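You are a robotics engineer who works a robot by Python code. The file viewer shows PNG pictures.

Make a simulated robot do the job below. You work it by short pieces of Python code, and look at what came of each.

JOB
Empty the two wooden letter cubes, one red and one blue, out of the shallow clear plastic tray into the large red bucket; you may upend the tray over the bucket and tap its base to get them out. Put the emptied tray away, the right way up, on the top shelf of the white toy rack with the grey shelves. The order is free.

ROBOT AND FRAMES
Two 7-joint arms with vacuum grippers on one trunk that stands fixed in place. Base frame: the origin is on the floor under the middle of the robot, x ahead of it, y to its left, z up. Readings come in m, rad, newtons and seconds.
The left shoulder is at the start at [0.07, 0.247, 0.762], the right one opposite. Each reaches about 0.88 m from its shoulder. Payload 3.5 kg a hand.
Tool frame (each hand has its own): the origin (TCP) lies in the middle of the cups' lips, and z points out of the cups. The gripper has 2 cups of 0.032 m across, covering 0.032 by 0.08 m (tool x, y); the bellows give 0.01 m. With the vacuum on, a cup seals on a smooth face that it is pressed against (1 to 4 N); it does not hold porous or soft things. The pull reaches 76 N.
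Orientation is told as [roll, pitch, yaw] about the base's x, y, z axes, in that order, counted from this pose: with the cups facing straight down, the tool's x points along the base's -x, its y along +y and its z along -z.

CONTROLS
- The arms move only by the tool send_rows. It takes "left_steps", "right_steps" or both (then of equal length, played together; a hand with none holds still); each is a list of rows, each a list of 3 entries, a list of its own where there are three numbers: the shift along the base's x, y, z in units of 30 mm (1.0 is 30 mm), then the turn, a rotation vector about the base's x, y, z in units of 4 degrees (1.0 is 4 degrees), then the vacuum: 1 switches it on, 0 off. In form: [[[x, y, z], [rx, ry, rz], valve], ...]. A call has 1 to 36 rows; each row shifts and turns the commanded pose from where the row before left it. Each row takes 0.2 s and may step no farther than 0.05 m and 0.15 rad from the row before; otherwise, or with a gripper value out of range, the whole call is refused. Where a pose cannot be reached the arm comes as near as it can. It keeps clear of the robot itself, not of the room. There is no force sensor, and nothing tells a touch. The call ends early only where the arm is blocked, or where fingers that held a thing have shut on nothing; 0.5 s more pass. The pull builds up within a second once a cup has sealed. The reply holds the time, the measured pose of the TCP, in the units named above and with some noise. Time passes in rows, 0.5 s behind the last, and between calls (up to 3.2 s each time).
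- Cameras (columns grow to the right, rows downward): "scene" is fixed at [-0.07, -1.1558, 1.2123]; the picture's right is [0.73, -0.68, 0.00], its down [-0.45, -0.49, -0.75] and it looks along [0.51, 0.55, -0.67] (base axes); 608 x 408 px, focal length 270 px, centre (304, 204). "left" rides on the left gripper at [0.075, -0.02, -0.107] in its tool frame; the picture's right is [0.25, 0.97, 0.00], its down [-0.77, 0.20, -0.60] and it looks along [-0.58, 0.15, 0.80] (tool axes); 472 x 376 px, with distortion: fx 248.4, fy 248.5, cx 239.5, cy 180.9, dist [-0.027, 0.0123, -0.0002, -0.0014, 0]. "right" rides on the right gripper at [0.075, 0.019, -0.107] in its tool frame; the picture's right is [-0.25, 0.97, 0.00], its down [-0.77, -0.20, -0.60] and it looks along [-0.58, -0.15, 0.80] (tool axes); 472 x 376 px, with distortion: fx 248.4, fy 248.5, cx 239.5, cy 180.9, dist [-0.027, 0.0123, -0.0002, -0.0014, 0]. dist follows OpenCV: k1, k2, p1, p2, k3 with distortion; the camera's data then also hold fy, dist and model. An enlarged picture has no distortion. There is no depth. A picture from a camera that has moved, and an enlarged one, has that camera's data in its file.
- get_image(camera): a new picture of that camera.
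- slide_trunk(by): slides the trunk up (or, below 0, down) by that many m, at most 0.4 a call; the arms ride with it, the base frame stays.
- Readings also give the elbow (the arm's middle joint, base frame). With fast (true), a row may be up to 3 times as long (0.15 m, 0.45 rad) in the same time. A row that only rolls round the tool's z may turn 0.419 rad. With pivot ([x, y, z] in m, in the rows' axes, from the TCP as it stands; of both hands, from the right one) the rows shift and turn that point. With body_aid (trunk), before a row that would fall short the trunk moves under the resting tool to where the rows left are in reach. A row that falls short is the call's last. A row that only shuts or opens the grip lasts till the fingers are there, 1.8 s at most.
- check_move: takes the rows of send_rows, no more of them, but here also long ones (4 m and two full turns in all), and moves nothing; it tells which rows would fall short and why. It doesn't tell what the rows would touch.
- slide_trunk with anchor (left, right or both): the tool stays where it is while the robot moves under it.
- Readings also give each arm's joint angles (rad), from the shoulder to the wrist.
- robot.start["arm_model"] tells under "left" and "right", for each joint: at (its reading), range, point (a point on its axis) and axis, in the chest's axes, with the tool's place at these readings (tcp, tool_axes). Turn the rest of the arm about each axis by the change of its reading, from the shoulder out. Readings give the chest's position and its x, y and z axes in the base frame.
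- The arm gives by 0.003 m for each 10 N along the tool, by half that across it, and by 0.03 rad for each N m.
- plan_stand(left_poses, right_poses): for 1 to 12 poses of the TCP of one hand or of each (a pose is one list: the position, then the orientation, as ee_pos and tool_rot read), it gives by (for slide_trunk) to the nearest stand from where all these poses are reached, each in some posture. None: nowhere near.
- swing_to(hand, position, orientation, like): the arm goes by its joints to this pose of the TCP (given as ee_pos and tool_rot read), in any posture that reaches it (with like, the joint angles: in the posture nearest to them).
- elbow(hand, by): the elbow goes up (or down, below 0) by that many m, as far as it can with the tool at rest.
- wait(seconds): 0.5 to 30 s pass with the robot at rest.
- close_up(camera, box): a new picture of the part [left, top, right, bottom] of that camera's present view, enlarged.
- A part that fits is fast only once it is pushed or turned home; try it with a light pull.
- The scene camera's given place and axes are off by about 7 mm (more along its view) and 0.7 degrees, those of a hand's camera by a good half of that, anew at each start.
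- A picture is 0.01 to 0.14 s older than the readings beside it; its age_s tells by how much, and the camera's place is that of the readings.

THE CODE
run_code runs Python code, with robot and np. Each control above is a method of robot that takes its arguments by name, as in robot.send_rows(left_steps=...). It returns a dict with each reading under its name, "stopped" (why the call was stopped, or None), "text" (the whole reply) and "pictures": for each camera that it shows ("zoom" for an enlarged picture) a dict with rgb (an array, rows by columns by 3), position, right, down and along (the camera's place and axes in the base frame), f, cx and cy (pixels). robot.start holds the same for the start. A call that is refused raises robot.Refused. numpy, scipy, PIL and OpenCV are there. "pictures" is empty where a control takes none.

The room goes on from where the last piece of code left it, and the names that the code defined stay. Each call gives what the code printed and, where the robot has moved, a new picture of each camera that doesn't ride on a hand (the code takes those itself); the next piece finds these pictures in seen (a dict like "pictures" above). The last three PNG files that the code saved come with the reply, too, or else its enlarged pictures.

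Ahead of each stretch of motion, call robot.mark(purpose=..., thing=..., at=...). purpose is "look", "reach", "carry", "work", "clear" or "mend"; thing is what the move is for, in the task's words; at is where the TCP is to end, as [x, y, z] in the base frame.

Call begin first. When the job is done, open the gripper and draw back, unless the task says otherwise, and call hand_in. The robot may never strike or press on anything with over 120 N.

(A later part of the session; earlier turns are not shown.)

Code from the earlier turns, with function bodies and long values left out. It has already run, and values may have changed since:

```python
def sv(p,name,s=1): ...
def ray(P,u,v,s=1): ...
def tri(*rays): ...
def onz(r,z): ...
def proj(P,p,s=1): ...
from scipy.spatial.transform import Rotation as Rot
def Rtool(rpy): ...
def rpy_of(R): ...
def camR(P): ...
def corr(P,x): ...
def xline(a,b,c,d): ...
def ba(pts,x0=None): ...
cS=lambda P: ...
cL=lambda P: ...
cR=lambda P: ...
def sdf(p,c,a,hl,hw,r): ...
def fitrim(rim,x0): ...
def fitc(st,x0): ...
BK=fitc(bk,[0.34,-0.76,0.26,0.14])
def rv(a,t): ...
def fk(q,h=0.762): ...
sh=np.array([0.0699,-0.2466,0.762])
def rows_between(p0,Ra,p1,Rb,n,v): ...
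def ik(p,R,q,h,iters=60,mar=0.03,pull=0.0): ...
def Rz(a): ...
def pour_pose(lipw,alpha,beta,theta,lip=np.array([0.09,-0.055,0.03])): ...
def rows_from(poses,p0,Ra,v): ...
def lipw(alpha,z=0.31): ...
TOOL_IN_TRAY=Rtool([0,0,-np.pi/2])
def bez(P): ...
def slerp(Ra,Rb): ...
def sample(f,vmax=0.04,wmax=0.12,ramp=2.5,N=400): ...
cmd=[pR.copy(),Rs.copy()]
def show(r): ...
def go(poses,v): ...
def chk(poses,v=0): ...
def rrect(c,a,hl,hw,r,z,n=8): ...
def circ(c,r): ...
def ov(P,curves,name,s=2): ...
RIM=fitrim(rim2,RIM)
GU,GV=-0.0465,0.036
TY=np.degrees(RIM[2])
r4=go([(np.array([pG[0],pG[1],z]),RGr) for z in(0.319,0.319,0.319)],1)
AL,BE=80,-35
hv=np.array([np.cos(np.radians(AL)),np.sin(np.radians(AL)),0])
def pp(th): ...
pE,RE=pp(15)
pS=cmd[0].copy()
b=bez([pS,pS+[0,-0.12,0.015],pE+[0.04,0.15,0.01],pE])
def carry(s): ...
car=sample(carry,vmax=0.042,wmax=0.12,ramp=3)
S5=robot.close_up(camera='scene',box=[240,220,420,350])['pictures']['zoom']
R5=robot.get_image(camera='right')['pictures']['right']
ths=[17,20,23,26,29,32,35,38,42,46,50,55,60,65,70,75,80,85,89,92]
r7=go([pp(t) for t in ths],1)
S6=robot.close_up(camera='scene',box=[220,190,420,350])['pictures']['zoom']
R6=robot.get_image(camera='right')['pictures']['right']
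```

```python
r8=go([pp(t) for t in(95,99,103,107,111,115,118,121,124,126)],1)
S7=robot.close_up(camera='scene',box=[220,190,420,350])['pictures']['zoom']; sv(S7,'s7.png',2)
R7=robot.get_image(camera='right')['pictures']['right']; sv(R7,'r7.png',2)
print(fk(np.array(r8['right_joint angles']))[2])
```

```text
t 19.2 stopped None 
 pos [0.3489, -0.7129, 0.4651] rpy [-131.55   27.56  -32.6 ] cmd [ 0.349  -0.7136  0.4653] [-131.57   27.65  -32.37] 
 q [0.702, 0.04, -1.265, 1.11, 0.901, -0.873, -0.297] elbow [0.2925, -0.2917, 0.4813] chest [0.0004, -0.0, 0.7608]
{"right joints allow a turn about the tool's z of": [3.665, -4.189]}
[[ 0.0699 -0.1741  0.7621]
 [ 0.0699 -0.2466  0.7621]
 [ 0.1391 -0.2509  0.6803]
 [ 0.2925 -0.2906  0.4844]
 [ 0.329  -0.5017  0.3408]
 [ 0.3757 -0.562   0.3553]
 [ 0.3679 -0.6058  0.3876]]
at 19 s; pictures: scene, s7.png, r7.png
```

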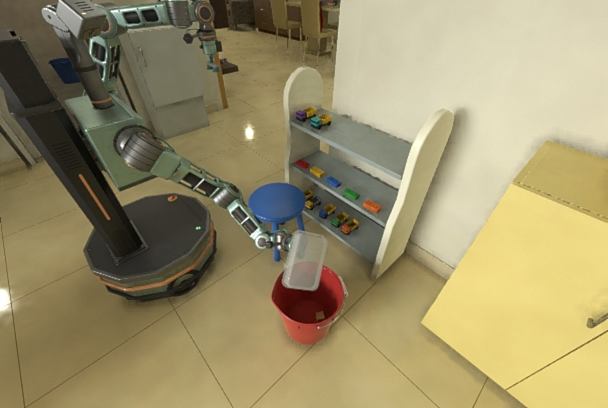

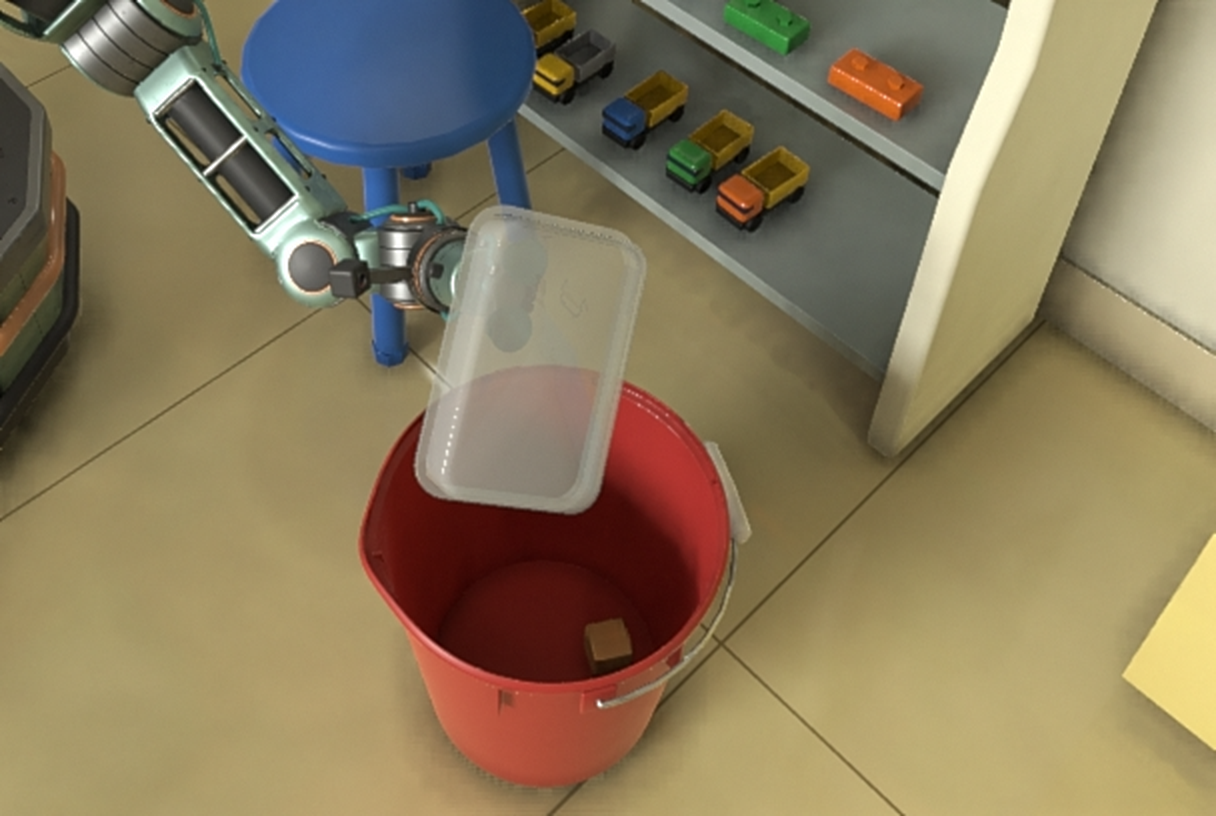

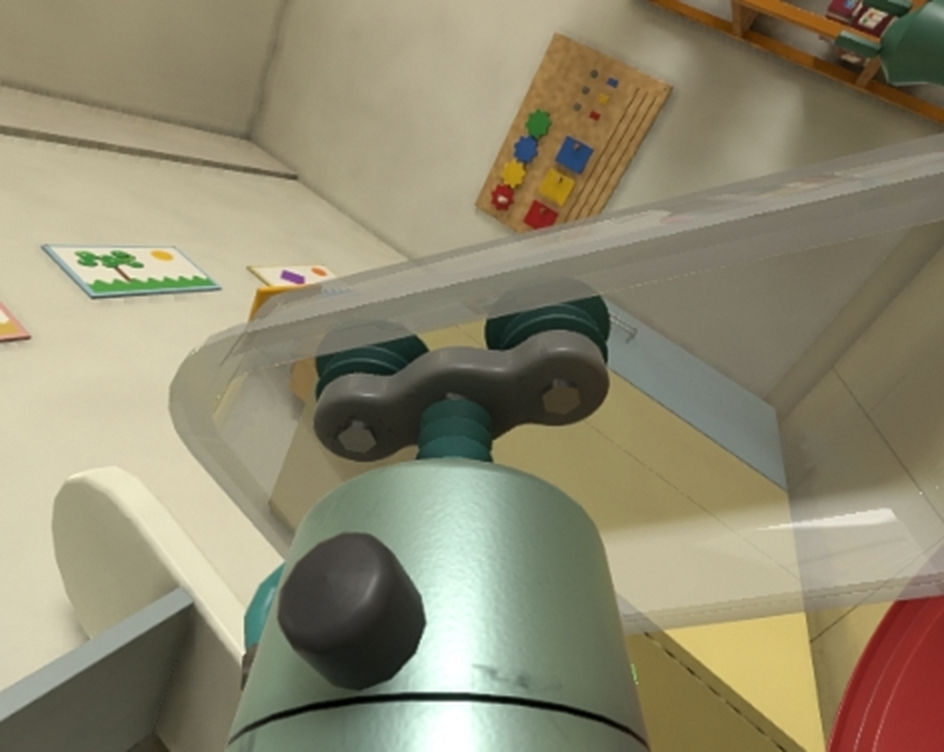

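```python
S8=robot.close_up(camera='scene',box=[262,285,357,350])['pictures']['zoom']; sv(S8,'s8.png',2)
Rc_t=Rtool(r8['right_tool_rot']).T@camR(cR(R7)); pc_t=Rtool(r8['right_tool_rot']).T@(cR(R7)['position']-np.array(r8['right_ee_pos']))
def camat(p,R):
    M=R@Rc_t; return dict(position=p+R@pc_t,right=M[:,0],down=M[:,1],along=M[:,2],f=248.4,cx=239.5,cy=180.9)
DZ=0.075
pA=cmd[0]+[0,0,DZ]
pPre=np.array([0.66,-0.415,0.685])
bb=bez([pA,pA+[0.0,-0.06,0.12],[0.46,-0.45,0.73],pPre])
def back(s):
    th=126*(1-np.clip(s/0.75,0,1))**1.4
    k=np.clip(s/0.9,0,1); yaw=(AL-BE)*(1-(3*k*k-2*k**3))
    return bb(s),Rz(yaw+BE)@Rot.from_euler('y',th,degrees=True).as_matrix()@Rz(-BE)@TOOL_IN_TRAY
hid=np.array([BK[0]-0.04,BK[1]-0.04,0.03])
corn=np.array([[su*0.1065-GU,sv_*0.0715-GV,z] for su in(1,-1) for sv_ in(1,-1) for z in(0,0.033)])
for s in np.linspace(0,1,21):
    p,R=back(s); cm=camat(p,R); x=onz((hid,cm['position']-hid),0.263)
    W=p+corn@(R@TOOL_IN_TRAY.T).T
    print(round(s,2),p.round(3),'wd',round(np.linalg.norm(p-0.19*R[:,2]-sh-[0,0,DZ]),3),'px',proj(cm,hid,2).round(),'rim r',round(np.linalg.norm(x[:2]-BK[:2]),3),'tray min',W.min(0).round(2),'max',W.max(0).round(2))
```

```text
0.0 [ 0.349 -0.714  0.54 ] wd 0.6 px [6609. 3545.] rim r 0.074 tray min [ 0.22 -0.82  0.37] max [ 0.47 -0.65  0.6 ]
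0.05 [ 0.35  -0.72   0.558] wd 0.564 px [2591. 1189.] rim r 0.067 tray min [ 0.23 -0.8   0.37] max [ 0.47 -0.66  0.62]
0.1 [ 0.352 -0.721  0.575] wd 0.536 px [1743.  707.] rim r 0.061 tray min [ 0.23 -0.76  0.39] max [ 0.48 -0.68  0.64]
0.15 [ 0.356 -0.717  0.591] wd 0.519 px [1359.  498.] rim r 0.055 tray min [ 0.24 -0.76  0.4 ] max [ 0.48 -0.65  0.66]
0.2 [ 0.362 -0.709  0.606] wd 0.513 px [1129.  381.] rim r 0.05 tray min [ 0.26 -0.76  0.42] max [ 0.49 -0.62  0.68]
0.25 [ 0.369 -0.697  0.62 ] wd 0.518 px [967. 309.] rim r 0.046 tray min [ 0.29 -0.76  0.44] max [ 0.49 -0.58  0.7 ]
0.3 [ 0.378 -0.682  0.633] wd 0.529 px [843. 262.] rim r 0.043 tray min [ 0.32 -0.76  0.47] max [ 0.49 -0.55  0.71]
0.35 [ 0.389 -0.664  0.645] wd 0.542 px [741. 232.] rim r 0.042 tray min [ 0.36 -0.75  0.5 ] max [ 0.5  -0.52  0.72]
0.4 [ 0.401 -0.644  0.656] wd 0.552 px [654. 216.] rim r 0.043 tray min [ 0.36 -0.74  0.53] max [ 0.54 -0.49  0.73]
0.45 [ 0.414 -0.623  0.666] wd 0.557 px [580. 210.] rim r 0.045 tray min [ 0.36 -0.73  0.56] max [ 0.57 -0.47  0.73]
0.5 [ 0.43  -0.6    0.675] wd 0.555 px [516. 214.] rim r 0.049 tray min [ 0.37 -0.72  0.59] max [ 0.61 -0.46  0.74]
0.55 [ 0.446 -0.576  0.682] wd 0.548 px [464. 223.] rim r 0.054 tray min [ 0.38 -0.7   0.62] max [ 0.63 -0.45  0.74]
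0.6 [ 0.464 -0.553  0.688] wd 0.537 px [422. 237.] rim r 0.061 tray min [ 0.4  -0.68  0.65] max [ 0.65 -0.45  0.74]
0.65 [ 0.484 -0.529  0.693] wd 0.526 px [391. 253.] rim r 0.069 tray min [ 0.42 -0.65  0.67] max [ 0.67 -0.44  0.73]
0.7 [ 0.505 -0.506  0.696] wd 0.518 px [370. 270.] rim r 0.077 tray min [ 0.44 -0.63  0.69] max [ 0.68 -0.43  0.73]
0.75 [ 0.527 -0.485  0.698] wd 0.518 px [361. 287.] rim r 0.086 tray min [ 0.46 -0.6   0.7 ] max [ 0.69 -0.43  0.73]
0.8 [ 0.551 -0.465  0.699] wd 0.531 px [369. 306.] rim r 0.095 tray min [ 0.49 -0.58  0.7 ] max [ 0.71 -0.42  0.73]
0.85 [ 0.576 -0.448  0.698] wd 0.547 px [371. 321.] rim r 0.103 tray min [ 0.52 -0.56  0.7 ] max [ 0.73 -0.41  0.73]
0.9 [ 0.603 -0.433  0.695] wd 0.567 px [364. 333.] rim r 0.112 tray min [ 0.54 -0.54  0.7 ] max [ 0.76 -0.4   0.73]
0.95 [ 0.631 -0.422  0.691] wd 0.589 px [352. 342.] rim r 0.12 tray min [ 0.57 -0.53  0.69] max [ 0.78 -0.39  0.72]
1.0 [ 0.66  -0.415  0.685] wd 0.615 px [339. 350.] rim r 0.129 tray min [ 0.6  -0.52  0.68] max [ 0.81 -0.38  0.72]
at 19 s; pictures: s8.png
```

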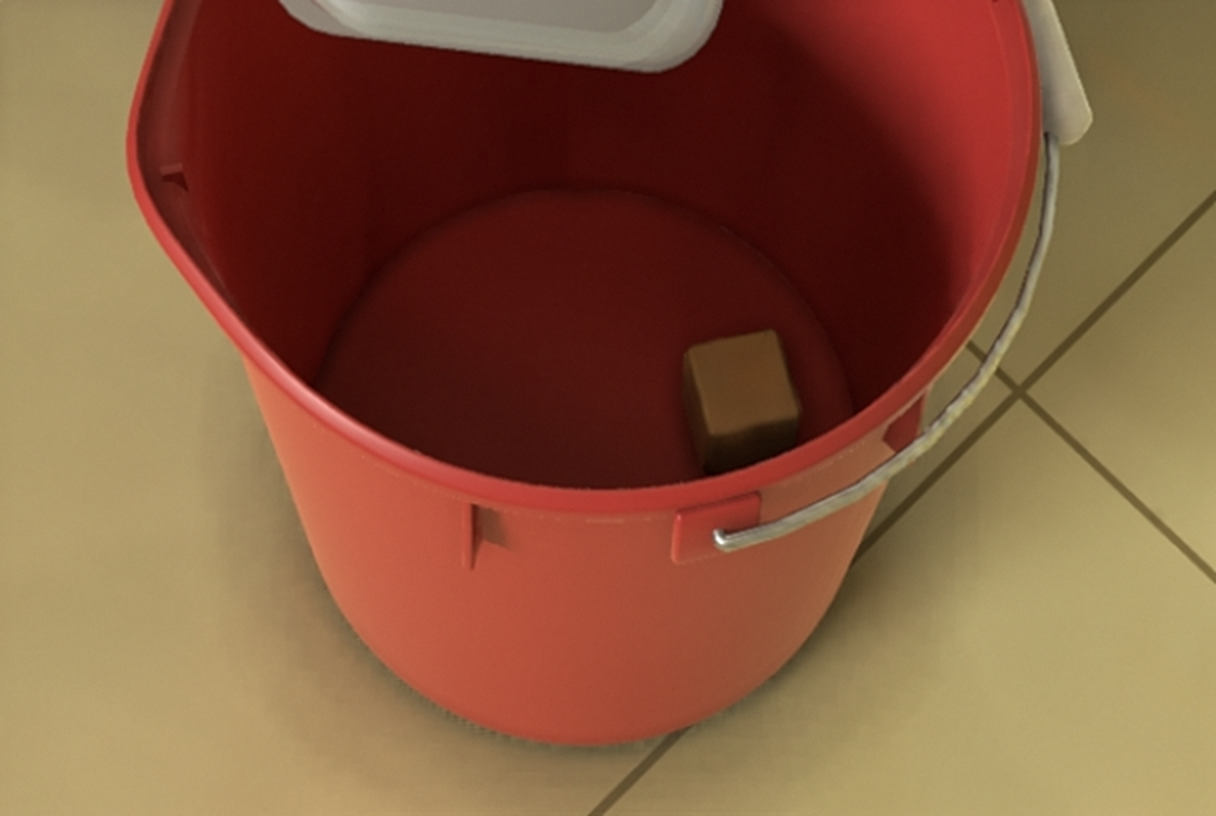

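```python
robot.mark(purpose='carry',thing='emptied tray, to the top shelf of the white toy rack',at=[0.742,-0.405,0.638])
r9=robot.slide_trunk(by=DZ); cmd[0]=cmd[0]+[0,0,DZ]; show(r9)
b1=sample(lambda s:back(0.55*s),vmax=0.04,wmax=0.135,ramp=2)
b2=sample(lambda s:back(0.55+0.45*s),vmax=0.04,wmax=0.135,ramp=2)
r=chk(b1+b2,1)
if 'every row' in r['text']:
    r10=go(b1,1)
    R8=robot.get_image(camera='right')['pictures']['right']; sv(R8,'r8.png',2)
    Z9=robot.close_up(camera='right',box=[170,60,310,172])['pictures']['zoom']; sv(Z9,'z9.png',2)
```

```text
t 20.8 stopped None 
 pos [0.3493, -0.7145, 0.5392] rpy [-131.55   27.56  -32.6 ] cmd [ 0.349  -0.7136  0.5403] [-131.57   27.65  -32.37] 
 q [0.693, 0.037, -1.286, 1.114, 0.867, -0.887, -0.274] elbow [0.2915, -0.2897, 0.5586] chest [0.0001, -0.0004, 0.8363]
31 every row is in reach
t 25.1 stopped None 
 pos [0.4446, -0.5759, 0.6829] rpy [-16.39  11.23 -53.06] cmd [ 0.4461 -0.5763  0.6819] [-16.43  11.2  -52.97] 
 q [2.379, 0.335, -0.569, 1.503, 0.112, -1.096, 0.152] elbow [0.3199, -0.3785, 1.0566] chest [-0.0001, 0.0001, 0.8364]
{"right joints allow a turn about the tool's z of": [3.491, -4.014]}
at 25 s; pictures: scene, r8.png, z9.png
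```

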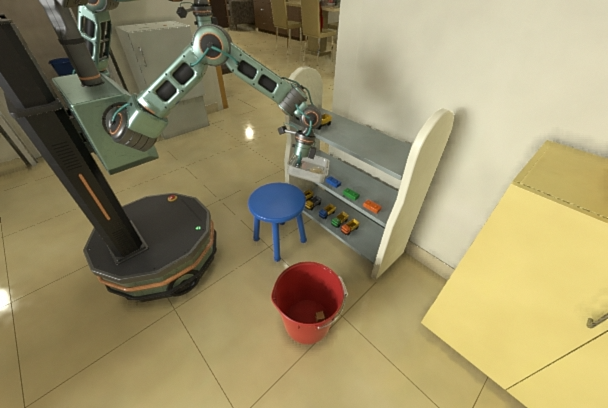

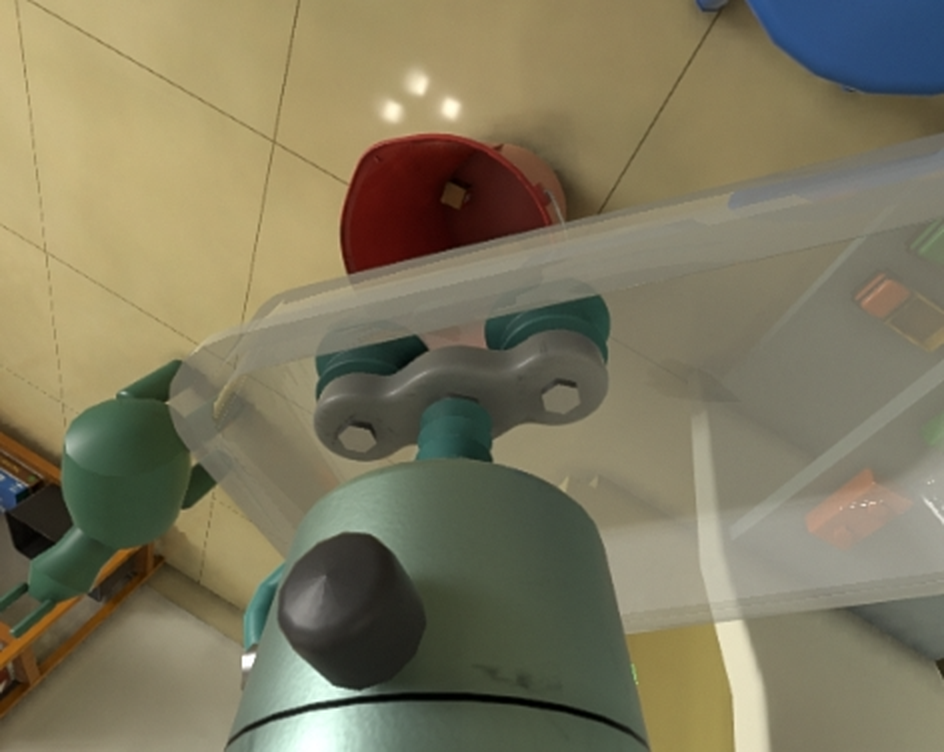

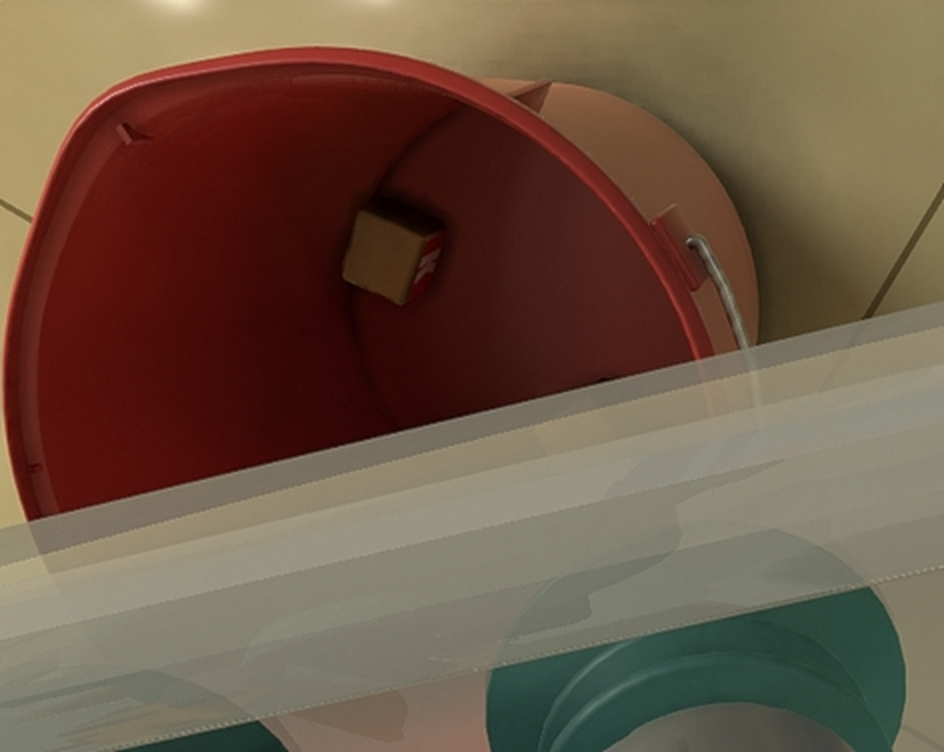

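```python
print('cube seen by scene',onz(ray(cS(S8),742,383,2),0.04),' cube seen by hand',onz(ray(cR(Z9),381,256,2),0.04))
RP=TOOL_IN_TRAY.copy()
pHov=np.array([0.722,-0.41,0.66])
bb2=bez([cmd[0],cmd[0]+[0.07,0.09,0.02],[0.60,-0.41,0.69],pHov])
b2=sample(lambda s:(bb2(s),back(0.55+0.45*s)[1]),vmax=0.035,wmax=0.135,ramp=2.5)
for p,R in b2:
    W=p+corn@(R@TOOL_IN_TRAY.T).T; print(p,W.min(0).round(3),W.max(0).round(3))
r=chk(b2+[(np.array([x,-0.405,0.64]),RP) for x in(0.735,0.738,0.741,0.744)],1)
if 'every row' in r['text']:
    r11=go(b2,1)
    R9=robot.get_image(camera='right')['pictures']['right']; sv(R9,'r9.png',2)
    S9=robot.close_up(camera='scene',box=[280,85,400,165])['pictures']['zoom']; sv(S9,'s9.png',2)
    L9=robot.close_up(camera='left',box=[0,110,175,250])['pictures']['zoom']; sv(L9,'l9.png',2)
```

```text
cube seen by scene [ 0.3824 -0.7991  0.04  ]  cube seen by hand [ 0.2612 -0.7704  0.04  ]
[ 0.4492 -0.5724  0.6828] [ 0.384 -0.694  0.622] [ 0.637 -0.451  0.737]
[ 0.4587 -0.5605  0.6852] [ 0.392 -0.683  0.633] [ 0.647 -0.446  0.736]
[ 0.4758 -0.5402  0.6884] [ 0.408 -0.664  0.65 ] [ 0.664 -0.437  0.735]
[ 0.4951 -0.519   0.6907] [ 0.427 -0.642  0.666] [ 0.68  -0.429  0.732]
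[ 0.5179 -0.4966  0.6918] [ 0.451 -0.617  0.681] [ 0.695 -0.422  0.729]
[ 0.5436 -0.4747  0.6913] [ 0.478 -0.591  0.69 ] [ 0.713 -0.414  0.725]
[ 0.5711 -0.4551  0.6891] [ 0.508 -0.567  0.689] [ 0.733 -0.406  0.722]
[ 0.6004 -0.4385  0.6853] [ 0.539 -0.548  0.685] [ 0.757 -0.398  0.718]
[ 0.6311 -0.4254  0.6801] [ 0.571 -0.533  0.68 ] [ 0.784 -0.389  0.713]
[ 0.6631 -0.4163  0.6736] [ 0.603 -0.524  0.674] [ 0.816 -0.381  0.707]
[ 0.6957 -0.4112  0.6663] [ 0.636 -0.519  0.666] [ 0.849 -0.376  0.699]
[ 0.7154 -0.4101  0.6616] [ 0.655 -0.518  0.662] [ 0.868 -0.375  0.695]
[ 0.722 -0.41   0.66 ] [ 0.662 -0.518  0.66 ] [ 0.875 -0.374  0.693]
17 every row is in reach
t 28.2 stopped None 
 pos [0.7213, -0.4102, 0.6599] rpy [  0.11   0.06 -89.78] cmd [ 0.722 -0.41   0.66 ] [  0.   0. -90.] 
 q [1.918, 0.23, 0.01, 0.66, 0.269, -1.239, 1.098] elbow [0.4067, -0.3302, 0.9261] chest [-0.0003, 0.0001, 0.8364]
{"right joints allow a turn about the tool's z of": [2.269, -5.061]}
at 28 s; pictures: scene, r9.png, s9.png, l9.png
```

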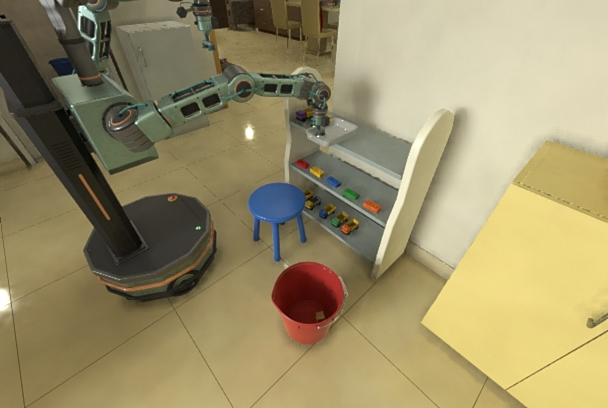

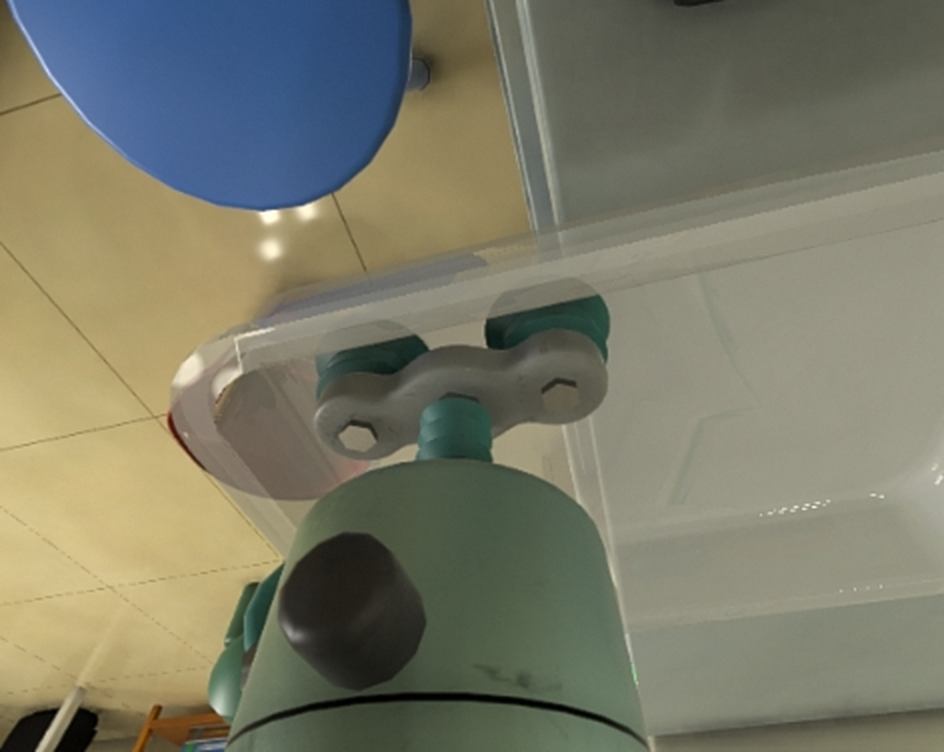

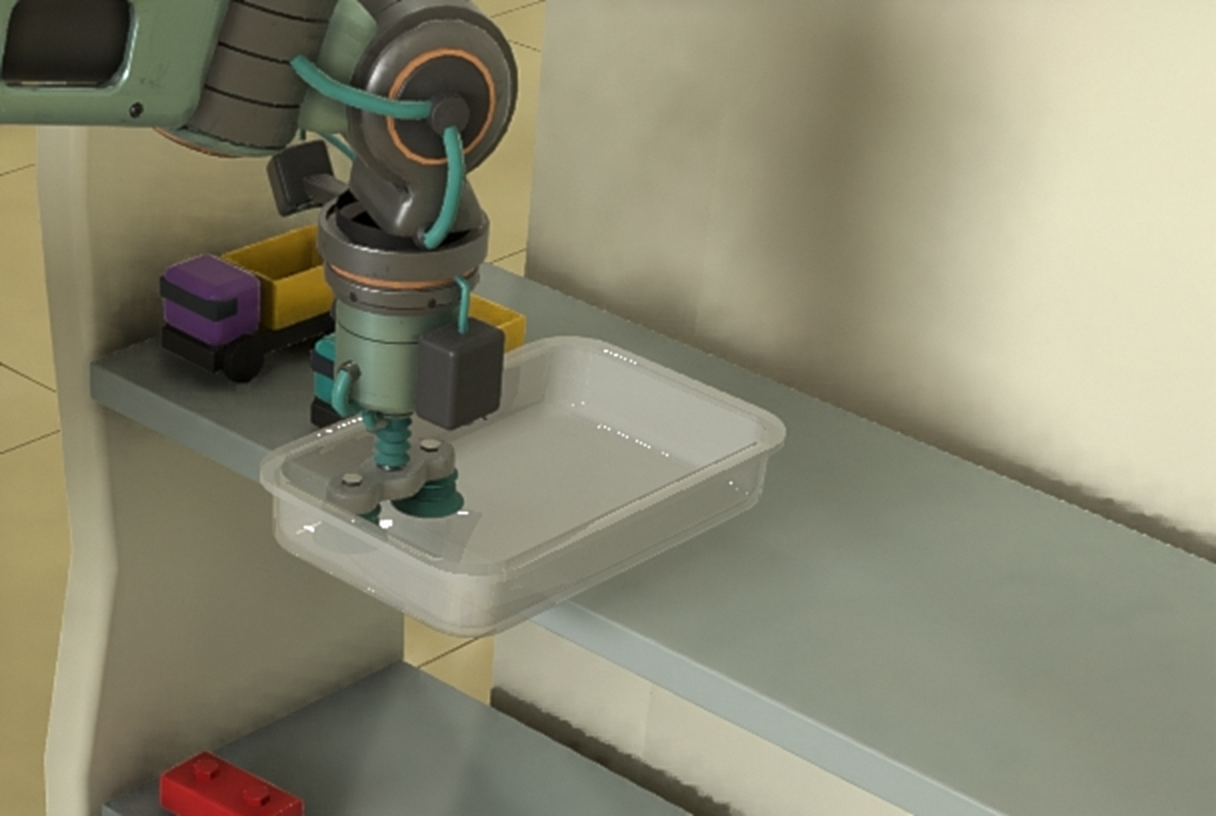

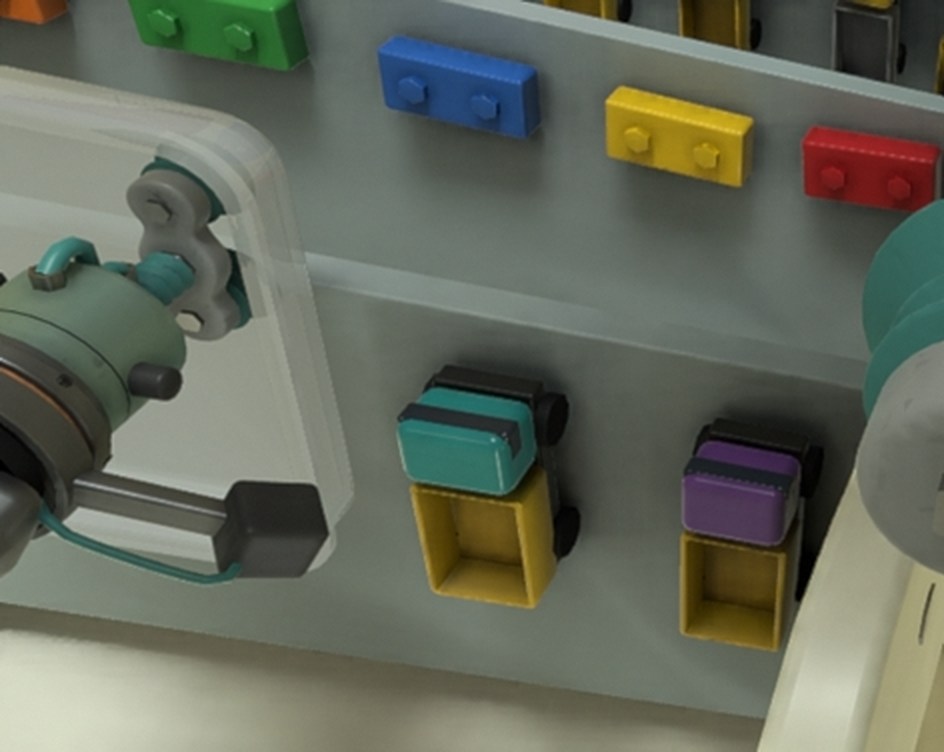

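```python
print([onz(ray(cR(R9),u,v,2),0.638) for u,v in[(522,0),(560,220),(590,460),(700,6)]])
print('L edge',[onz(ray(cL(L9),u,v,2),0.638) for u,v in[(320,286),(600,337),(850,386),(10,606),(760,719)]])
print('S edge',[onz(ray(cS(S9),u,v,2),0.638) for u,v in[(95,365),(260,447),(570,601),(995,812),(530,281),(900,437),(1210,568)]])
Z10=robot.close_up(camera='right',box=[230,0,380,120])['pictures']['zoom']
ln=lambda a,b:np.linspace(a,b,20)
ov(cR(Z10),[(ln([0.758,-0.33,0.638],[0.758,-0.45,0.638]),'yellow')],'z10.png')
for x in(0.742,0.744,0.746,0.748):
    chk([(np.array([x,-0.402,0.64]),RP),(np.array([x,-0.402,0.636]),RP)],1)
```

```text
[array([ 0.7554, -0.3416,  0.638 ]), array([ 0.7556, -0.3913,  0.638 ]), array([ 0.7521, -0.4884,  0.638 ]), array([ 0.7921, -0.3519,  0.638 ])]
L edge [array([ 0.7574, -0.3942,  0.638 ]), array([ 0.7556, -0.285 ,  0.638 ]), array([ 0.7559, -0.182 ,  0.638 ]), array([ 0.9987, -0.5763,  0.638 ]), array([ 0.9961, -0.2161,  0.638 ])]
S edge [array([ 0.7556, -0.1715,  0.638 ]), array([ 0.7557, -0.2912,  0.638 ]), array([ 0.7559, -0.4875,  0.638 ]), array([ 0.7563, -0.7091,  0.638 ]), array([ 0.993 , -0.2453,  0.638 ]), array([ 0.9915, -0.4865,  0.638 ]), array([ 0.9902, -0.6571,  0.638 ])]
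2 every row is in reach
2 every row is in reach
2 every row is in reach
2 every row is in reach
at 28 s; pictures: scene, z10.png
```

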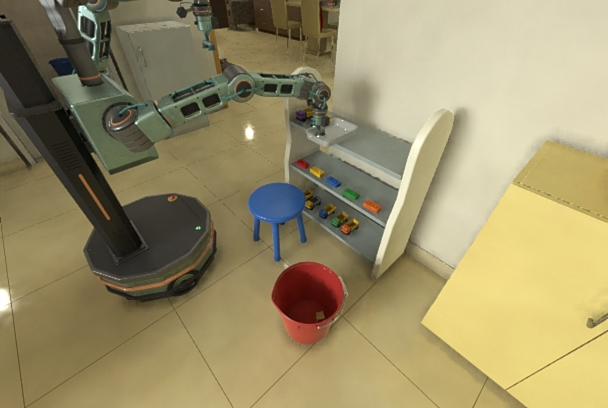

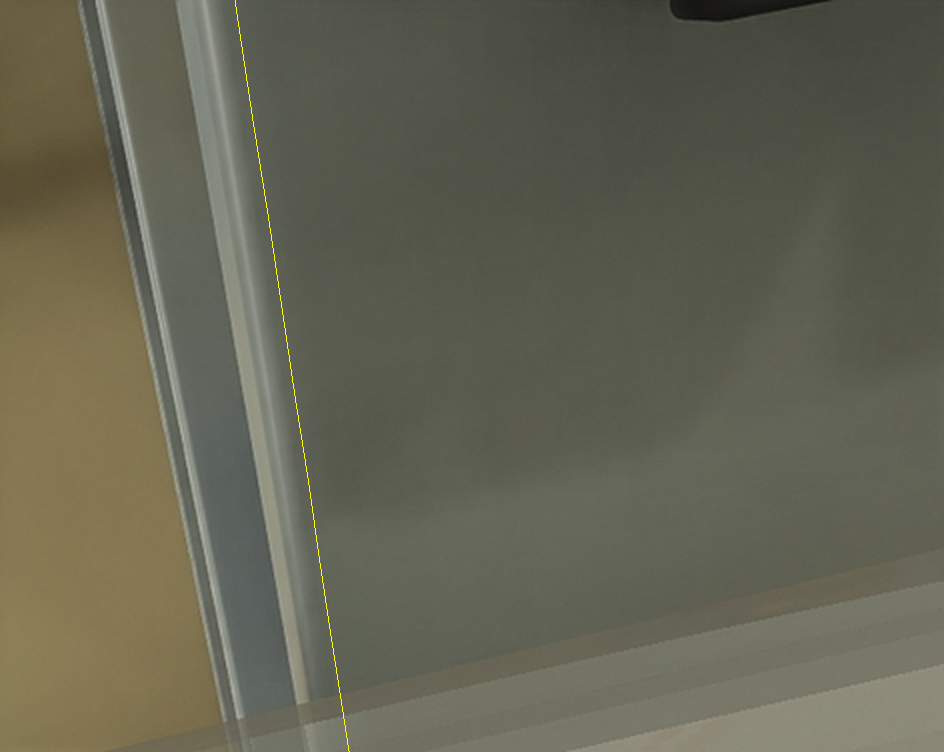

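```python
pPl=np.array([0.742,-0.405,0.6375])
robot.mark(purpose='carry',thing='emptied tray, onto the top shelf of the white toy rack',at=pPl.tolist())
poses=[(np.array(p),RP) for p in([0.726,-0.409,0.658],[0.733,-0.407,0.653],[0.739,-0.4055,0.647],[0.7415,-0.405,0.642],[0.742,-0.405,0.639],pPl)]
r12=go(poses,1)
R10=robot.get_image(camera='right')['pictures']['right']; ov(cR(R10),[(ln([0.755,-0.35,0.638],[0.755,-0.55,0.638]),'yellow')],'r10.png')
S10=robot.close_up(camera='scene',box=[295,105,375,158])['pictures']['zoom']; sv(S10,'s10.png',2)
L10=robot.close_up(camera='left',box=[0,120,140,232])['pictures']['zoom']; sv(L10,'l10.png',2)
```

```text
t 29.7 stopped None 
 pos [0.7423, -0.4073, 0.6438] rpy [  0.52   0.06 -89.61] cmd [ 0.742  -0.405   0.6375] [  0.   0. -90.] 
 q [1.74, 0.216, 0.007, 0.358, 0.201, -1.367, 1.155] elbow [0.4213, -0.3224, 0.8638] chest [-0.0006, 0.0015, 0.8363]
{"right joints allow a turn about the tool's z of": [1.92, -4.538]}
at 30 s; pictures: scene, r10.png, s10.png, l10.png
```

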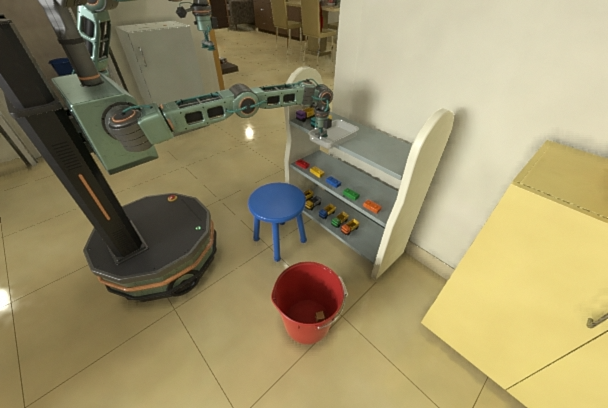

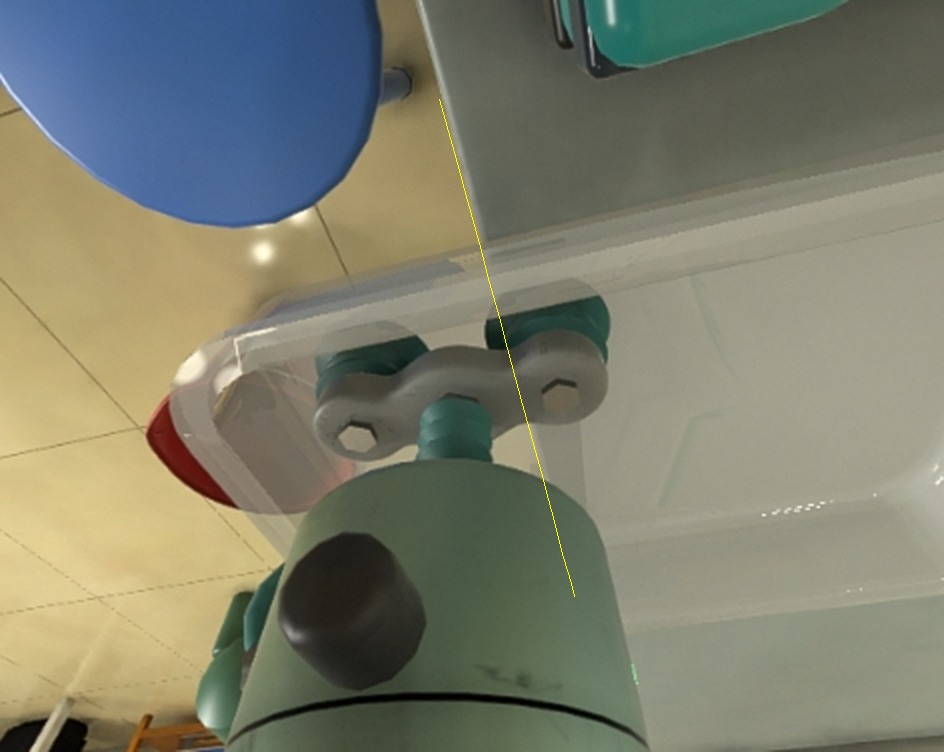

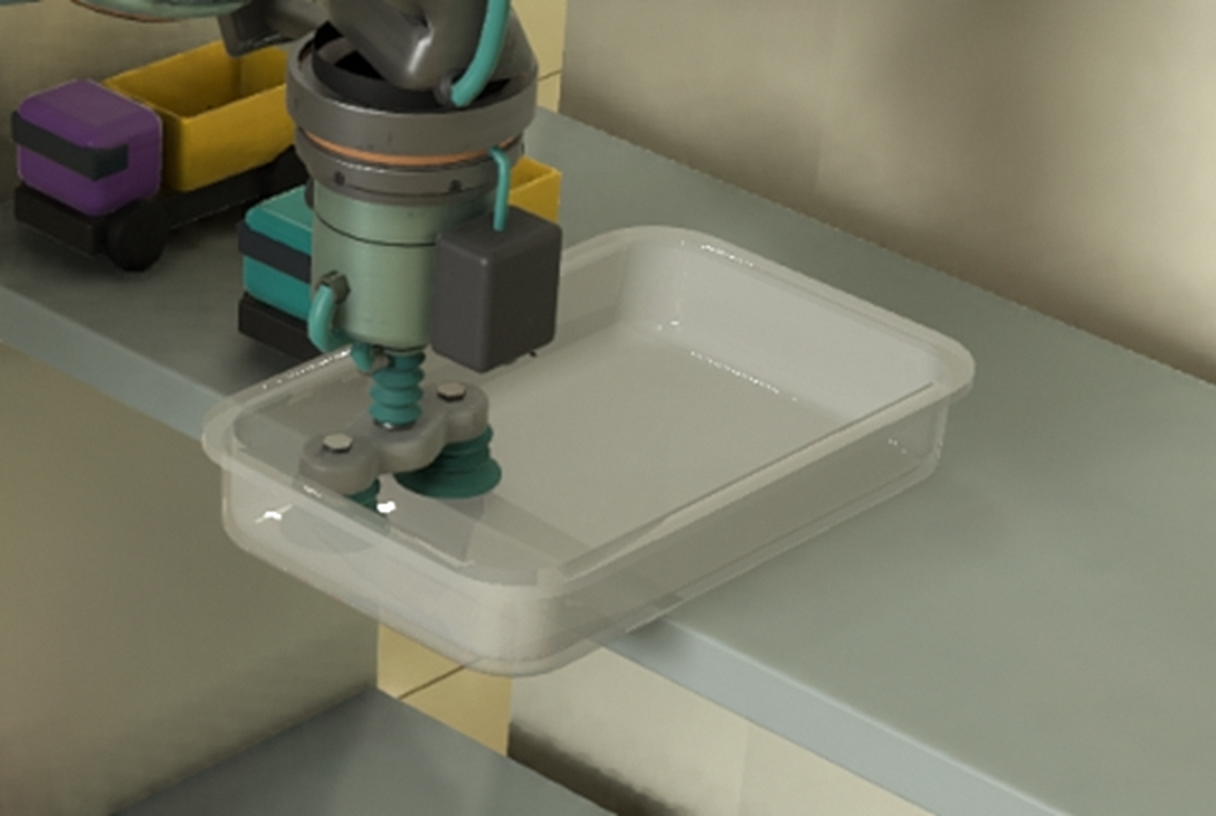

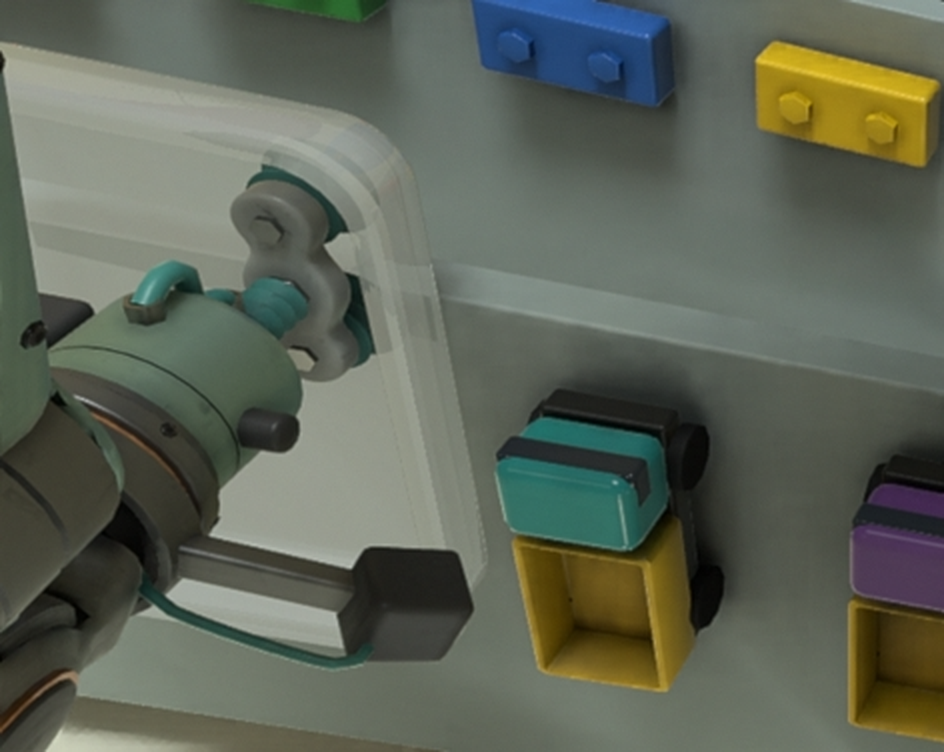

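```python
Z11=robot.close_up(camera='right',box=[180,0,330,120])['pictures']['zoom']
ov(cR(Z11),[(ln([0.757,-0.33,0.64],[0.757,-0.45,0.64]),'yellow')],'z11.png')
print(Z11['position'],R10['position'])
S11=robot.close_up(camera='scene',box=[300,122,350,155])['pictures']['zoom']
cur=np.array(r12['right_ee_pos']);Rcur=Rtool(r12['right_tool_rot'])
# tray as held: pose relative to the tool, from the grasp
pg4=np.array(r4['right_ee_pos']);Rg4=Rtool(r4['right_tool_rot'])
mv=lambda W:(W-pg4)@Rg4@Rcur.T+cur
cv=[(mv(rrect(RIM[:2],*RIM[2:7])),'yellow'),(ln([0.757,-0.25,0.638],[0.757,-0.65,0.638]),'red'),(ln([0.757,-0.25,0.644],[0.757,-0.65,0.644]),'lime')]
for s_ in(1,-1): cv.append((circ(cur+s_*0.024*Rcur[:,1]+[0,0,0.002],0.016),'white'))
ov(cS(S11),cv,'s11.png'); ov(cL(L10),cv,'l10.png')
```

```text
[ 0.7594 -0.3335  0.7479] [ 0.7594 -0.3335  0.7479]
at 30 s; pictures: z11.png, s11.png, l10.png
```

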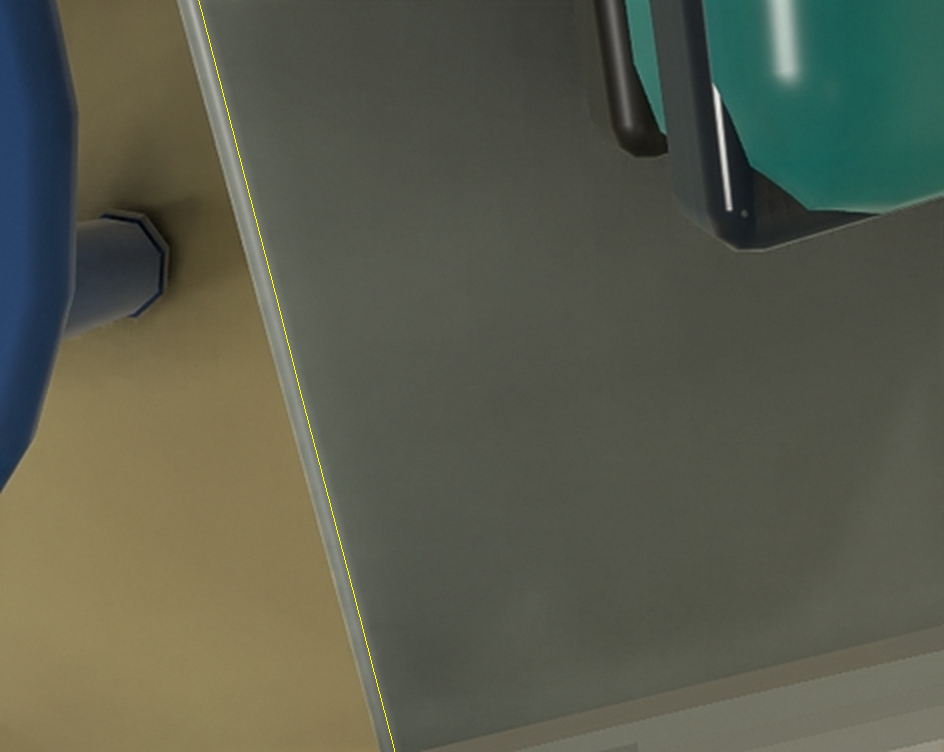

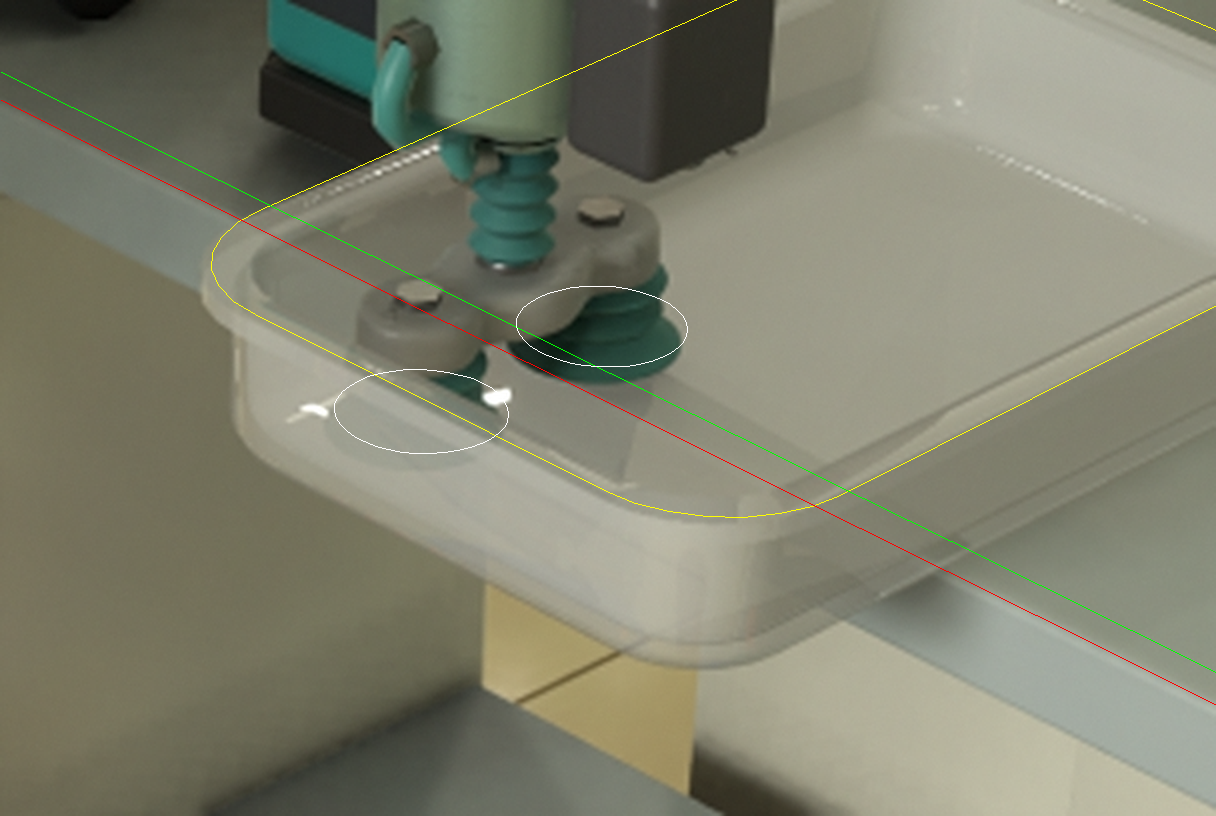

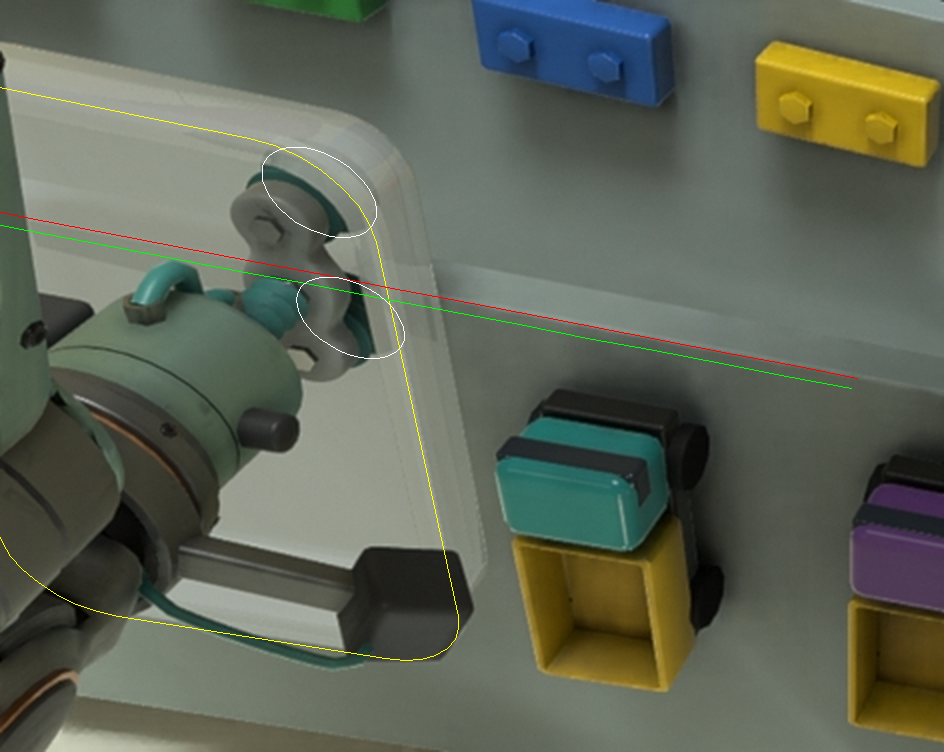

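```python
RPu=Rtool([0,-np.radians(15),0])
pPre=np.array([0.648,-0.443,0.660])
rel=[(np.array(p),RP) for p in([0.742,-0.406,0.642],[0.742,-0.406,0.642],[0.742,-0.406,0.643],[0.742,-0.406,0.645],[0.7415,-0.407,0.652],[0.741,-0.408,0.664],[0.740,-0.410,0.678])]
b3=bez([rel[-1][0],[0.738,-0.412,0.715],[0.69,-0.43,0.70],[0.635,-0.443,0.71],pPre]); sl=slerp(RP,RPu)
arc=sample(lambda s:(b3(s),sl(np.clip((s-0.05)/0.8,0,1))),vmax=0.02,wmax=0.145,ramp=1.2)
for p,R in arc:
    t=np.linspace(0,2*np.pi,24);W=np.vstack([p+s_*0.024*R[:,1]+0.016*(np.outer(np.cos(t),R[:,0])+np.outer(np.sin(t),R[:,1])) for s_ in(1,-1)])
    print(p,'cup x',W[:,0].min().round(3),W[:,0].max().round(3),'zmin',W[:,2].min().round(3))
r=chk(rel+arc+[(np.array([0.756,-0.443,0.659]),RPu)],0)
if 'every row' in r['text']:
    robot.mark(purpose='clear',thing='emptied tray on the top shelf',at=rel[-1][0].tolist())
    r13=go(rel,0)
    S12=robot.close_up(camera='scene',box=[295,105,375,158])['pictures']['zoom']; sv(S12,'s12.png',2)
    R12=robot.get_image(camera='right')['pictures']['right']; sv(R12,'r12.png',2)
```

```text
[ 0.7388 -0.4107  0.6852] cup x 0.699 0.779 zmin 0.685
[ 0.7349 -0.4124  0.6923] cup x 0.695 0.775 zmin 0.691
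[ 0.729  -0.4147  0.6971] cup x 0.69 0.768 zmin 0.696
[ 0.7213 -0.4175  0.7003] cup x 0.683 0.759 zmin 0.698
[ 0.7122 -0.4206  0.7022] cup x 0.676 0.748 zmin 0.699
[ 0.7022 -0.424   0.7029] cup x 0.668 0.736 zmin 0.7
[ 0.6917 -0.4274  0.7026] cup x 0.66 0.723 zmin 0.699
[ 0.6812 -0.4307  0.7014] cup x 0.652 0.71 zmin 0.697
[ 0.6711 -0.4339  0.6992] cup x 0.645 0.697 zmin 0.695
[ 0.6621 -0.4367  0.6959] cup x 0.639 0.685 zmin 0.692
[ 0.6546 -0.4391  0.6911] cup x 0.635 0.674 zmin 0.687
[ 0.6492 -0.441   0.6846] cup x 0.633 0.665 zmin 0.68
[ 0.6465 -0.4429  0.6679] cup x 0.631 0.662 zmin 0.664
[ 0.648 -0.443  0.66 ] cup x 0.633 0.663 zmin 0.656
22 every row is in reach
t 31.6 stopped None 
 pos [0.7374, -0.4116, 0.6787] rpy [ -0.06   0.   -90.13] cmd [ 0.74  -0.41   0.678] [  0.   0. -90.] 
 q [1.806, 0.218, -0.019, 0.38, 0.215, -1.419, 1.147] elbow [0.4132, -0.3224, 0.886] chest [-0.0005, 0.0001, 0.8357]
{"right joints allow a turn about the tool's z of": [1.92, -4.712]}
at 32 s; pictures: scene, s12.png, r12.png
```

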